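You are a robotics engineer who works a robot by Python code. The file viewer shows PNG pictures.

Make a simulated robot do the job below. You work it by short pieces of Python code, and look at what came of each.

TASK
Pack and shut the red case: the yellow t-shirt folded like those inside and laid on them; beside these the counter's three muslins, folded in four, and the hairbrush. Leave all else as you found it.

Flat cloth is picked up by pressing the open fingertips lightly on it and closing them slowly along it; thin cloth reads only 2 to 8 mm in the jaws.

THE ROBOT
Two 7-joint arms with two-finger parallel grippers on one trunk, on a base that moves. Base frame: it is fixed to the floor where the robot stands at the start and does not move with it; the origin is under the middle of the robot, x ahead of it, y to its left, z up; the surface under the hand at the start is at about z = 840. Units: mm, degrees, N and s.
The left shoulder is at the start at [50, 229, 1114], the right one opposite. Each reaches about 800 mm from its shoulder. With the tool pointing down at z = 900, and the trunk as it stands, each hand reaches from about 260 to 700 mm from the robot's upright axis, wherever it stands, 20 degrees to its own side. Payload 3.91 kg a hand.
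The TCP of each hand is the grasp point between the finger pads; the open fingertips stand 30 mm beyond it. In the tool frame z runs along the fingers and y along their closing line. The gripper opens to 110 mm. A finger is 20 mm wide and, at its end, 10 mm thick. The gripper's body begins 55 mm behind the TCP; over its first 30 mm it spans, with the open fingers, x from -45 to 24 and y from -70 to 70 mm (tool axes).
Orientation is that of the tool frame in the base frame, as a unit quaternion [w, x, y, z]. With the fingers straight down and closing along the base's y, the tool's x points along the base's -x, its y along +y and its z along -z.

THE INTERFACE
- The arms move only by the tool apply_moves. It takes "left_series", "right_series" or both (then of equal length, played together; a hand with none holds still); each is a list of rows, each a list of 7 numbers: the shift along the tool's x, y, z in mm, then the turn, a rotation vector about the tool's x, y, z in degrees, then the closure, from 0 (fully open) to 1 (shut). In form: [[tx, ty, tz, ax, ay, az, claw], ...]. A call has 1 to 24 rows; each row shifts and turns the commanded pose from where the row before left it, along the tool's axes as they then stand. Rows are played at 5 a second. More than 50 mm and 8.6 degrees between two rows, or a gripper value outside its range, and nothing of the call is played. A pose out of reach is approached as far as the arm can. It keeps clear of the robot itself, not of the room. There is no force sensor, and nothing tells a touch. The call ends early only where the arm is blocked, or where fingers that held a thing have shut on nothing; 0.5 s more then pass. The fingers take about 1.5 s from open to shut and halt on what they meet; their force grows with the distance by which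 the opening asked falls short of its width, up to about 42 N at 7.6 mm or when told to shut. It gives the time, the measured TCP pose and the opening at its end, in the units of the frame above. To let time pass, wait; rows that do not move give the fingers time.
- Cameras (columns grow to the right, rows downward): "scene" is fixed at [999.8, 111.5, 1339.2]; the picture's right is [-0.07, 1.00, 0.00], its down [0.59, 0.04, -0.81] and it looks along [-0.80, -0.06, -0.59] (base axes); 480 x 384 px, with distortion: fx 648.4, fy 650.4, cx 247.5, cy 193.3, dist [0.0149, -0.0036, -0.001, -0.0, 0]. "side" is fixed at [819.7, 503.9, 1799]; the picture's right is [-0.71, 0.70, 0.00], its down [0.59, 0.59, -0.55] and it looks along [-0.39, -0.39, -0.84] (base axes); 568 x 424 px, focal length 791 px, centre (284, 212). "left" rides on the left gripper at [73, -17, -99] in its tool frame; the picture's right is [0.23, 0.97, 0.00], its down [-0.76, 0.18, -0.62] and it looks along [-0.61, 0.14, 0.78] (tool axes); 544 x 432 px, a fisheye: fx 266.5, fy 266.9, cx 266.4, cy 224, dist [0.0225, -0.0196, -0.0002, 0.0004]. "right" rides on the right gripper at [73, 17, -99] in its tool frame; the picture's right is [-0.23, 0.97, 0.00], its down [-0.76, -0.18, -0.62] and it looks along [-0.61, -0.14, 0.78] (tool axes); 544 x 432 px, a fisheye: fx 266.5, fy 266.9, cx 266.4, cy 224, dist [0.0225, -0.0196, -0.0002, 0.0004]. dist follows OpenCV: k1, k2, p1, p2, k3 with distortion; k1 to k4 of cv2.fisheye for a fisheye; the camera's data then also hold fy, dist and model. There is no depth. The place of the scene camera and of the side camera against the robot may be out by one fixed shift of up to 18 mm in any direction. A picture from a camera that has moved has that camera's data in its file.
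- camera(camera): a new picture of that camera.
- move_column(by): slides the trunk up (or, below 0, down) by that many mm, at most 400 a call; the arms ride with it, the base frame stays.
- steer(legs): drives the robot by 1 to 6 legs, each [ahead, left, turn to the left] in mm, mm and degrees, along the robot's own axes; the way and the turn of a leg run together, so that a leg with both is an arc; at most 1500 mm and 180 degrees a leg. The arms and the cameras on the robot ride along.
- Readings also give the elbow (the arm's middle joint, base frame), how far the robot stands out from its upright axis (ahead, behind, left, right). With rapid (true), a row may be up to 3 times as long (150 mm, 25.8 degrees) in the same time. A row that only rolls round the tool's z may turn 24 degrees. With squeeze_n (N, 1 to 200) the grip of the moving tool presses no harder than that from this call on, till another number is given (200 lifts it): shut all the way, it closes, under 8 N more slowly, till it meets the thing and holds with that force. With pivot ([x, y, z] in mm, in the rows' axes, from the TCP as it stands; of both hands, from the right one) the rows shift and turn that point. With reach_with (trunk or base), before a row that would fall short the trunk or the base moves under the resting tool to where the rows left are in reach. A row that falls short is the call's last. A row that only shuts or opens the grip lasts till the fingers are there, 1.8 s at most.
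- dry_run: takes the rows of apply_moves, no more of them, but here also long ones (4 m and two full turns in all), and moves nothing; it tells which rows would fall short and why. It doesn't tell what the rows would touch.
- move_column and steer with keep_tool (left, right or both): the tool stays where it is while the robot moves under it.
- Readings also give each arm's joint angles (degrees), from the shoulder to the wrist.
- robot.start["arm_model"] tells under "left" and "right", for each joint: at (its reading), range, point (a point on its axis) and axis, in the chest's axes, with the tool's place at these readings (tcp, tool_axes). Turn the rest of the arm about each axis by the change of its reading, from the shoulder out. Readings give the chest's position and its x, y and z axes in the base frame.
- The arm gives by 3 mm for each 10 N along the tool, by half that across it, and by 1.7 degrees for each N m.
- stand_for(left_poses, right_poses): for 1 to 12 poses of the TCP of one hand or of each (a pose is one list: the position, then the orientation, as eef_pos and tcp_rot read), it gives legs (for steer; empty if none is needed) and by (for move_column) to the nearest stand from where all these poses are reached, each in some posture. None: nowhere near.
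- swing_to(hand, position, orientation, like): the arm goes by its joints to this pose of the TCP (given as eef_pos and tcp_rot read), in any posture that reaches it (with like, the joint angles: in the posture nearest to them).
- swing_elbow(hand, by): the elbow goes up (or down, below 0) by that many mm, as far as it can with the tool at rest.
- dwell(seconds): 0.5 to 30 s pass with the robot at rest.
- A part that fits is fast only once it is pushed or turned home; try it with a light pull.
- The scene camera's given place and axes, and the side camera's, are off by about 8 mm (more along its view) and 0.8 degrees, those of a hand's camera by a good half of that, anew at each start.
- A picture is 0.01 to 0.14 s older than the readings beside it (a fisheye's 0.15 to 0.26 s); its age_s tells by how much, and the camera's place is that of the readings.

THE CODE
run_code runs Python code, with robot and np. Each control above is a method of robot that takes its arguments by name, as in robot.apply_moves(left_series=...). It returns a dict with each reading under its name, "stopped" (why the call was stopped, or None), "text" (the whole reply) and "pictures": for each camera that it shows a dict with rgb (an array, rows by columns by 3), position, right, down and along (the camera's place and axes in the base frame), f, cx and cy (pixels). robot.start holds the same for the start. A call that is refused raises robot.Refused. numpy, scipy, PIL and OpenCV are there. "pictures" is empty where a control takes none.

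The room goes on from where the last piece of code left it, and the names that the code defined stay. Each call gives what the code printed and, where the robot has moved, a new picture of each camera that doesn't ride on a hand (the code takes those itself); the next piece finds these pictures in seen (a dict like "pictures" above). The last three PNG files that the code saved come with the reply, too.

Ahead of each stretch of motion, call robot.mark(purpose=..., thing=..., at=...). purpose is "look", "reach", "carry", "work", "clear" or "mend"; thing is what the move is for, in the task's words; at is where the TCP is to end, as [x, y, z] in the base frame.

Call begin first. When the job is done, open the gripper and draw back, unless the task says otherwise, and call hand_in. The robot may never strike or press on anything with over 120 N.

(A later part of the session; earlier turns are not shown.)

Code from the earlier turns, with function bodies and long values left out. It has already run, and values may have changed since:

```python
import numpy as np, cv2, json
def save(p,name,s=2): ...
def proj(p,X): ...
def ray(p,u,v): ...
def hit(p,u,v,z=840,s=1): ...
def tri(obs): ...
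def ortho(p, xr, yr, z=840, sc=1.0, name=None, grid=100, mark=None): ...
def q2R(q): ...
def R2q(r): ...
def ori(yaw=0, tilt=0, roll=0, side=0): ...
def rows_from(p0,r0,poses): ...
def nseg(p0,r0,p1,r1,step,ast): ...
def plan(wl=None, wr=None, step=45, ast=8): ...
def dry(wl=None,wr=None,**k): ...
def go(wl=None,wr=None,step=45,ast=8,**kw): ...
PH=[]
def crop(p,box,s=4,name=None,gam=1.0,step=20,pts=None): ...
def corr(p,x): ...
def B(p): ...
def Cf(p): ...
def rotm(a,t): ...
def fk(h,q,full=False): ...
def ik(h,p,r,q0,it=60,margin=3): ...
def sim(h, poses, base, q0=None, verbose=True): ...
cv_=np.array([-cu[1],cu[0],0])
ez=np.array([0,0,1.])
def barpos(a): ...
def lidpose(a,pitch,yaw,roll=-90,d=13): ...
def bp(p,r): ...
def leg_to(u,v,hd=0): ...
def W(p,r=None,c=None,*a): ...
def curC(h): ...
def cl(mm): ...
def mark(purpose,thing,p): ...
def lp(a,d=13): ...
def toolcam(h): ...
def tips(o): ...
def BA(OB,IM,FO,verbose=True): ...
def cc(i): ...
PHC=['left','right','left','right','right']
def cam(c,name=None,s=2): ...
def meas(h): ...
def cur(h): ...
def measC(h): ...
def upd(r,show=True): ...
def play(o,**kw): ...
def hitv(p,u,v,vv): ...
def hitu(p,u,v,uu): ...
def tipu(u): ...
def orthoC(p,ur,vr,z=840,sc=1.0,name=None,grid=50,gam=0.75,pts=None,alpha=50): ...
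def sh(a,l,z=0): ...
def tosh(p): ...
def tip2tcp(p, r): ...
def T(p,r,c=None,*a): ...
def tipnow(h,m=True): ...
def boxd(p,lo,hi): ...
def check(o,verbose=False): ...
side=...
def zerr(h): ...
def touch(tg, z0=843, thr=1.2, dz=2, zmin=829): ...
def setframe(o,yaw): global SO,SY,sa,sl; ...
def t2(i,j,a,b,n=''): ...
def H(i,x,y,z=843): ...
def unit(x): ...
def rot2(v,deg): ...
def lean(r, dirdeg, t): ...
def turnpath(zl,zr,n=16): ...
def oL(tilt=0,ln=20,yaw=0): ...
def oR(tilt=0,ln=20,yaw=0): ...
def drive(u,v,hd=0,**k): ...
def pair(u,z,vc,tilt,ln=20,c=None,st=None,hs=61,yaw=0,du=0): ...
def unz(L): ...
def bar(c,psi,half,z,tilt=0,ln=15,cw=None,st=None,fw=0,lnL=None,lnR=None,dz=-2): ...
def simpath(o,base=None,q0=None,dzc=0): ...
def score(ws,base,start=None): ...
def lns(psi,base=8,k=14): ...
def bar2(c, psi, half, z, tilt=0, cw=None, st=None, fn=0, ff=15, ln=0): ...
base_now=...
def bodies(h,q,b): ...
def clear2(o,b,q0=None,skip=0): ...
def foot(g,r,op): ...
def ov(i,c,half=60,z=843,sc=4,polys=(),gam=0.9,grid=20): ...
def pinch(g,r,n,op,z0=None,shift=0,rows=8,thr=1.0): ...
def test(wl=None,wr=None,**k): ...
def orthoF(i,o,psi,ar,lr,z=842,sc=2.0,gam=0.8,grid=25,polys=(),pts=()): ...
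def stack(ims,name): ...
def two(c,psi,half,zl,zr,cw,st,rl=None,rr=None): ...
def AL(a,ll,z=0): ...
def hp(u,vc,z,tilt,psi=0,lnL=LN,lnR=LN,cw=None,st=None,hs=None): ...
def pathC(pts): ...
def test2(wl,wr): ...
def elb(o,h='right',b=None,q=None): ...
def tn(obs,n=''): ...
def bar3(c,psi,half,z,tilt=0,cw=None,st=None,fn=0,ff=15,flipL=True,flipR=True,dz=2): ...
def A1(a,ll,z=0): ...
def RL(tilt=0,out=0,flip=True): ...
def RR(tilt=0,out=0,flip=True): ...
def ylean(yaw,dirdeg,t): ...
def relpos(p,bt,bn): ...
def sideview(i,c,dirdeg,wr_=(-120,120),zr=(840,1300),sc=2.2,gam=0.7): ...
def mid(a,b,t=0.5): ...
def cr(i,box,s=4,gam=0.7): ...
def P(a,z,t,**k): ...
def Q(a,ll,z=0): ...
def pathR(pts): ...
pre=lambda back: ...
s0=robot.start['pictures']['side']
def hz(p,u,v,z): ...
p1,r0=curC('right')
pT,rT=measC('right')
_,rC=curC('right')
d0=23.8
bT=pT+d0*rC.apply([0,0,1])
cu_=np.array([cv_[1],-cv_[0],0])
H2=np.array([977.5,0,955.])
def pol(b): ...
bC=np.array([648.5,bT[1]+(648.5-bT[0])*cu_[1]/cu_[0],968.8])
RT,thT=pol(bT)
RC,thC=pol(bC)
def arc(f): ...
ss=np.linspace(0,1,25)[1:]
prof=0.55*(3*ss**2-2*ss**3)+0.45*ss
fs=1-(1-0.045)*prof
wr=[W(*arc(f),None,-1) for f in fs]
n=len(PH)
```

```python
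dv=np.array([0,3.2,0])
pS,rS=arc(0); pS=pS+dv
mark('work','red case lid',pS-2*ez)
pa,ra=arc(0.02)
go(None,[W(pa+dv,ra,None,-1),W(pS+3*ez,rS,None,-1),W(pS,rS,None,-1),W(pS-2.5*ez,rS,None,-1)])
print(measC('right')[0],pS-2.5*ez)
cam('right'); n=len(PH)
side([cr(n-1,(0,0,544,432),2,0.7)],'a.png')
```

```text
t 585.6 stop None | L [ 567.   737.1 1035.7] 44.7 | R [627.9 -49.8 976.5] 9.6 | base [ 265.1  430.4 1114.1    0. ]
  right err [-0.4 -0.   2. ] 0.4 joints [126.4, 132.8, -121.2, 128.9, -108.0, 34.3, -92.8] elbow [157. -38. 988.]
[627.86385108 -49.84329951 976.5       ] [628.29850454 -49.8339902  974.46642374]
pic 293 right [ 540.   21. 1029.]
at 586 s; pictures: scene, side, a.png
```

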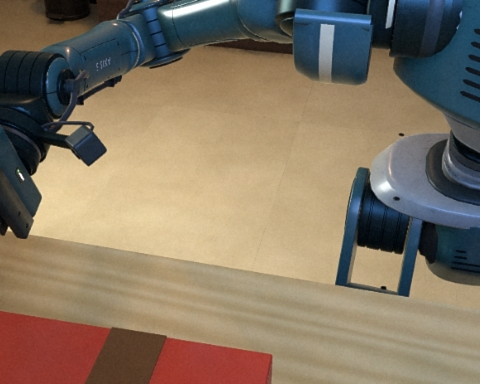

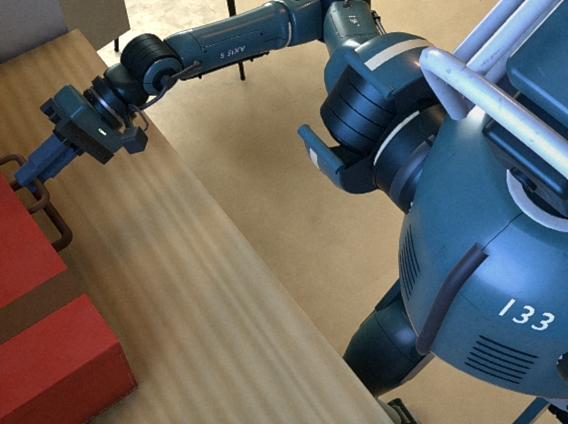

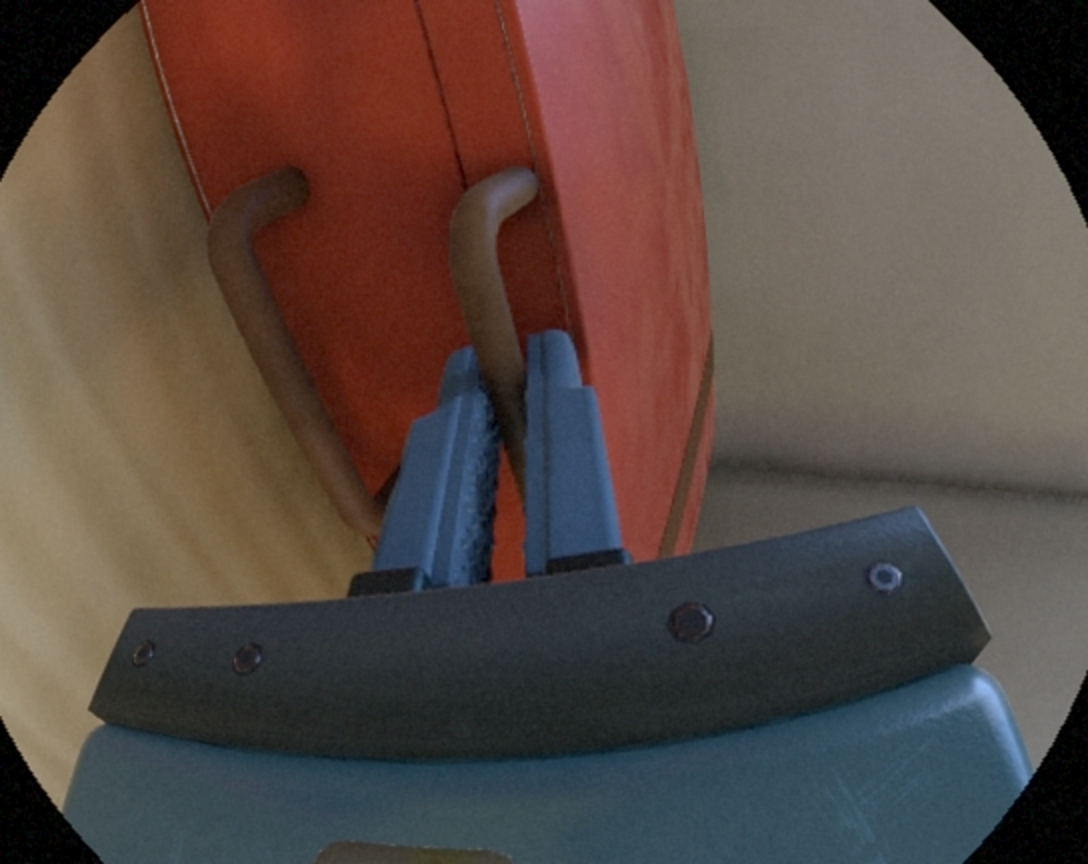

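```python
for i in range(0,25):
    print(i,PHC[i],np.round(Cf(PH[i]['position'])))
s1=seen['side']
side([crop(s0,(0,160,160,424),4,None,0.8),crop(s1,(0,160,160,424),4,None,0.8)],'a.png')
side([crop(robot.start['pictures']['scene'],(0,290,300,384),4,None,0.8)],'b.png')
side([crop(seen['scene'],(0,290,300,384),4,None,0.8)],'c.png')
```

```text
0 left [ 298.  409. 1343.]
1 right [ 347. -109. 1249.]
2 left [ 614.  793. 1342.]
3 right [ 587.  273. 1249.]
4 right [ 512.   22. 1040.]
5 right [ 545.   20. 1026.]
6 right [ 548.   20. 1066.]
7 right [ 743.   35. 1291.]
8 right [ 913.   50. 1306.]
9 right [ 917.   47. 1305.]
10 right [ 916.   47. 1305.]
11 right [ 916.   47. 1305.]
12 right [ 888.   51. 1310.]
13 left [ 729.  436. 1185.]
14 left [ 876.  303. 1098.]
15 right [ 888.   52. 1310.]
16 left [ 876.  304. 1098.]
17 right [ 890.   55. 1233.]
18 left [ 874.  303. 1098.]
19 right [ 904.   54. 1233.]
20 left [ 875.  303. 1098.]
21 right [ 879.   55. 1232.]
22 left [ 600.  542. 1221.]
23 right [ 660.  103. 1205.]
24 left [765. 646. 956.]
at 586 s; pictures: a.png, b.png, c.png
```

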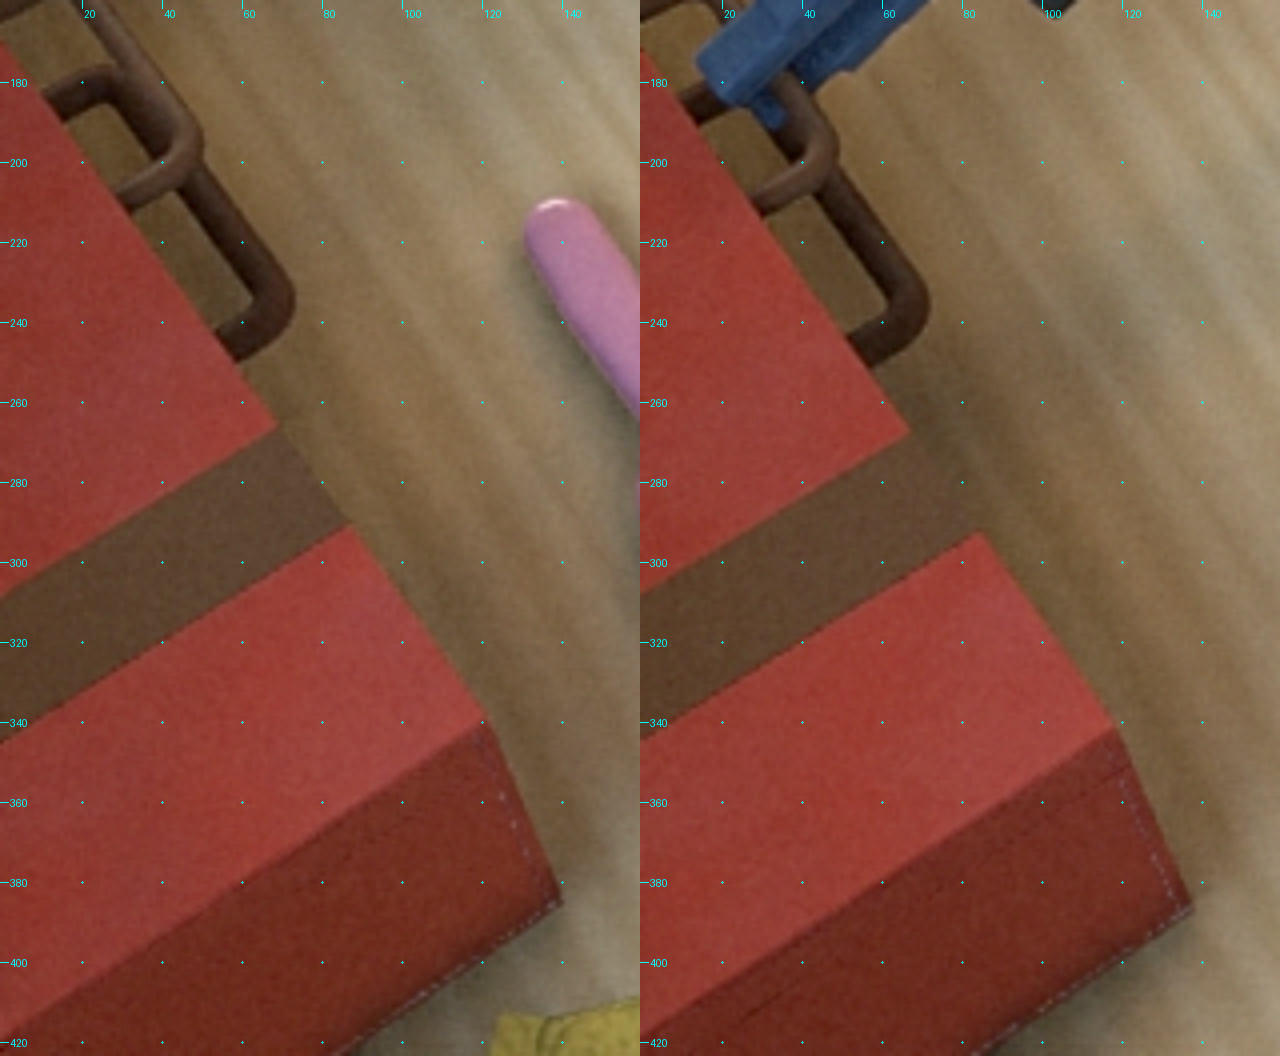

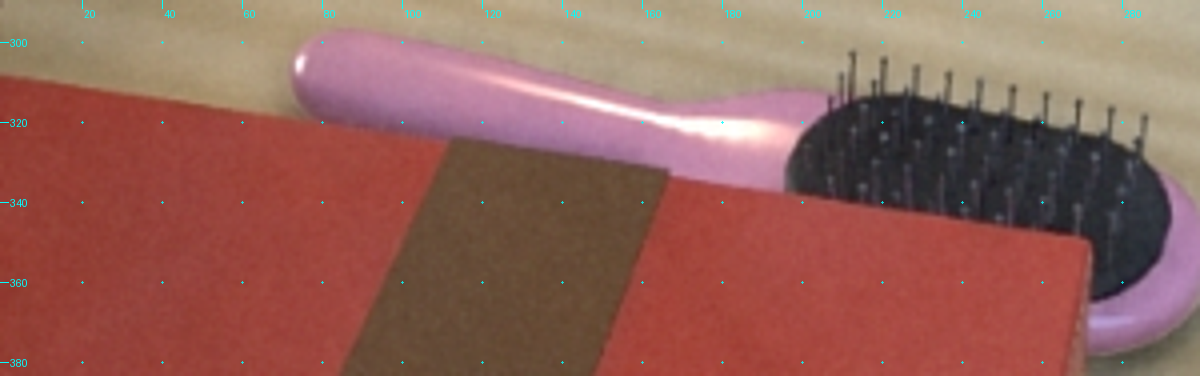

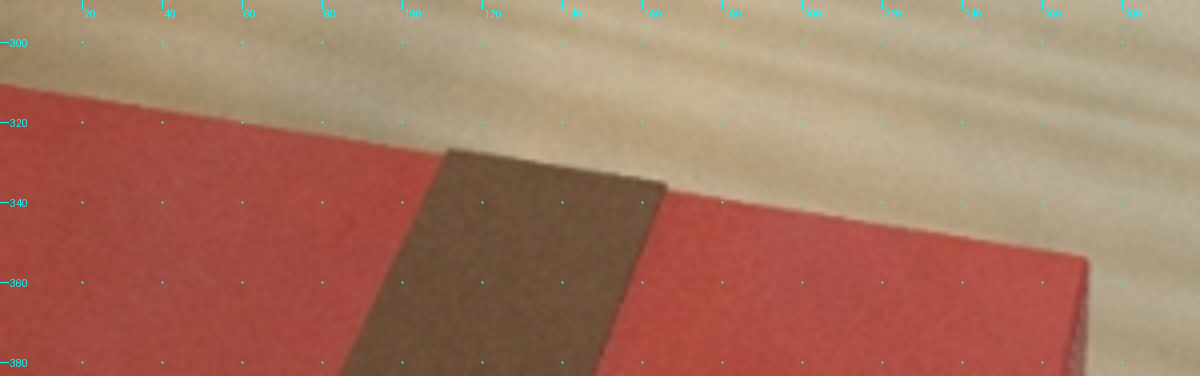

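```python
n=len(PH)
side([cr(4,(100,0,340,200),3,0.7),cr(5,(100,0,340,200),3,0.7),cr(n-1,(100,0,340,200),3,0.7)],'a.png')
side([cr(4,(0,0,544,432),2,0.7)],'b.png')
```

```text
at 586 s; pictures: b.png
```

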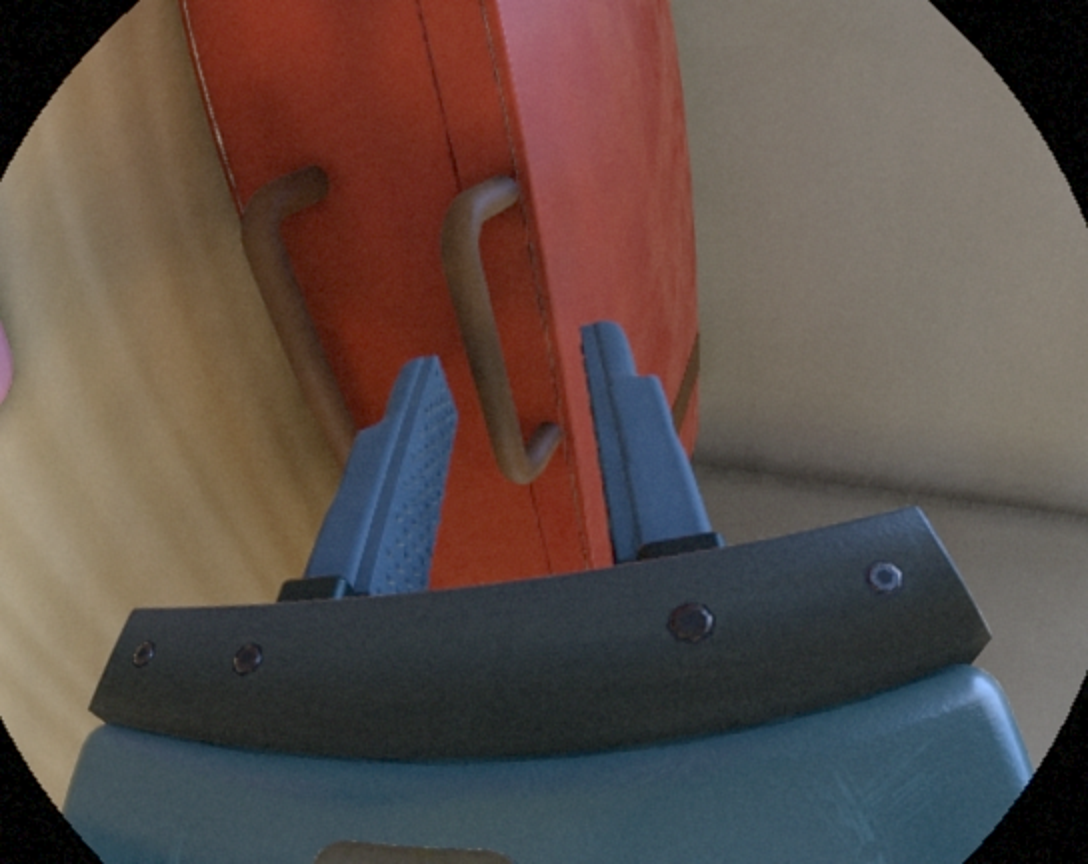

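```python
zS=rS.apply([0,0,1])
pE=pS-70*zS+np.array([0,-25,40])
wr=[W(pS,rS,cl(32),-3),W(pS-25*zS,rS,cl(36),-2),W(pE,rS,cl(60),-4)]
ok=test(None,wr); print(ok)
if ok:
    mark('clear','red case lid',pE)
    go(None,wr,squeeze_n=200)
    cam('right'); cam('left'); n=len(PH)
    side([cr(n-2,(0,0,544,432),2,0.7)],'a.png')
```

```text
right ik 0.1 case 89 (row 0) lid 355 wall/counter 91 q [ 121.  141.  -98.  130.  -84.   48. -106.]
hands apart 638 (row 2)
9 rows: every row is in reach
True
t 588.3 stop None | L [ 567.1  737.  1035.6] 44.7 | R [ 563.3  -76.3 1043.2] 60.2 | base [ 265.1  430.4 1113.7    0. ]
  right err [-0.2  0.7  0. ] 0.3 joints [120.4, 139.7, -98.3, 130.4, -85.4, 47.3, -105.0] elbow [118. -15. 998.]
pic 294 right [ 476.   -6. 1096.]
pic 295 left [ 585.  682. 1145.]
at 588 s; pictures: scene, side, a.png
```

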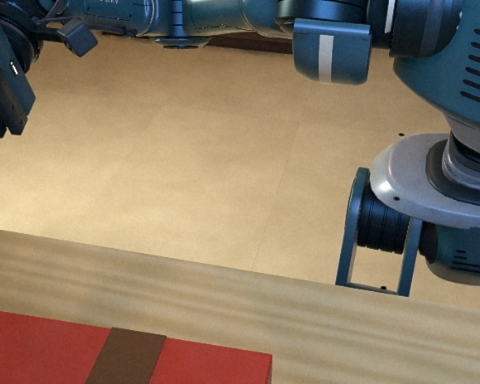

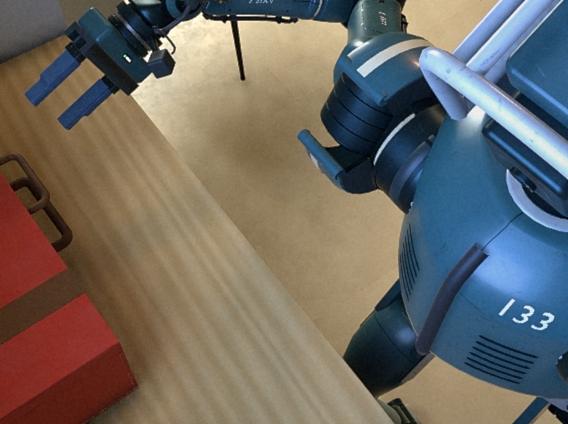

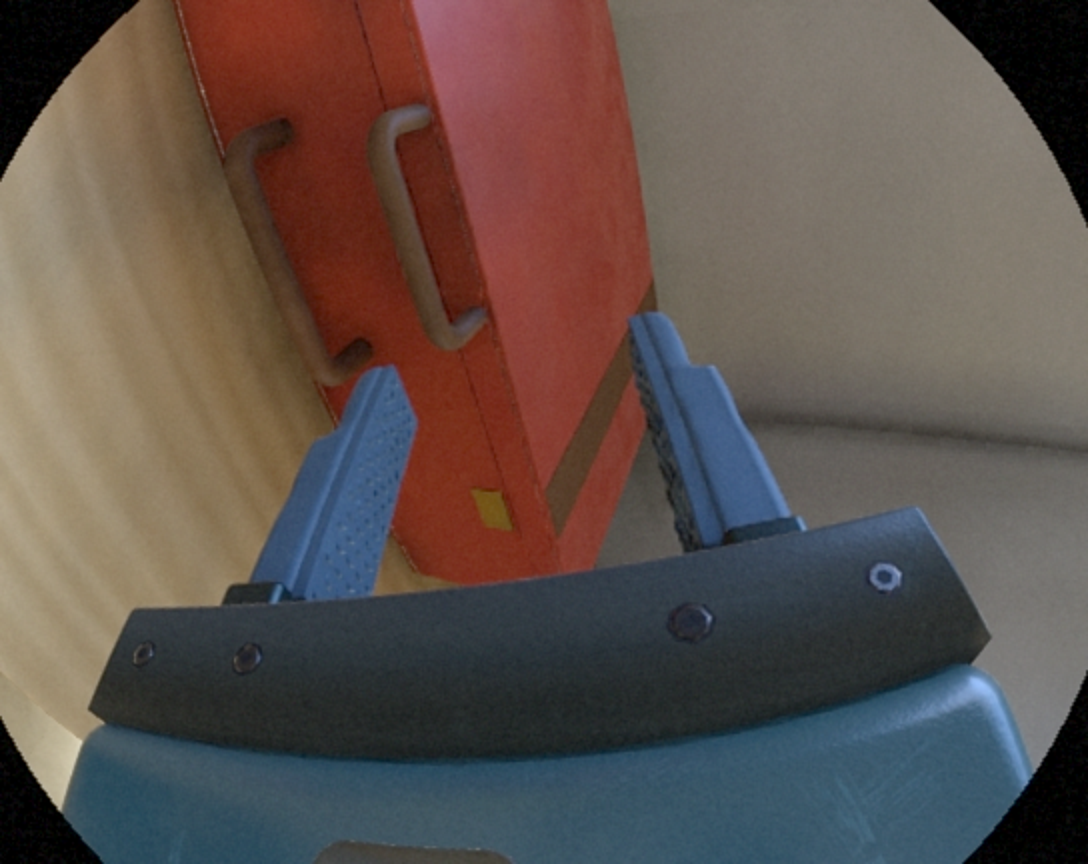

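Request:
hand_in()

```text
Handed in.
```

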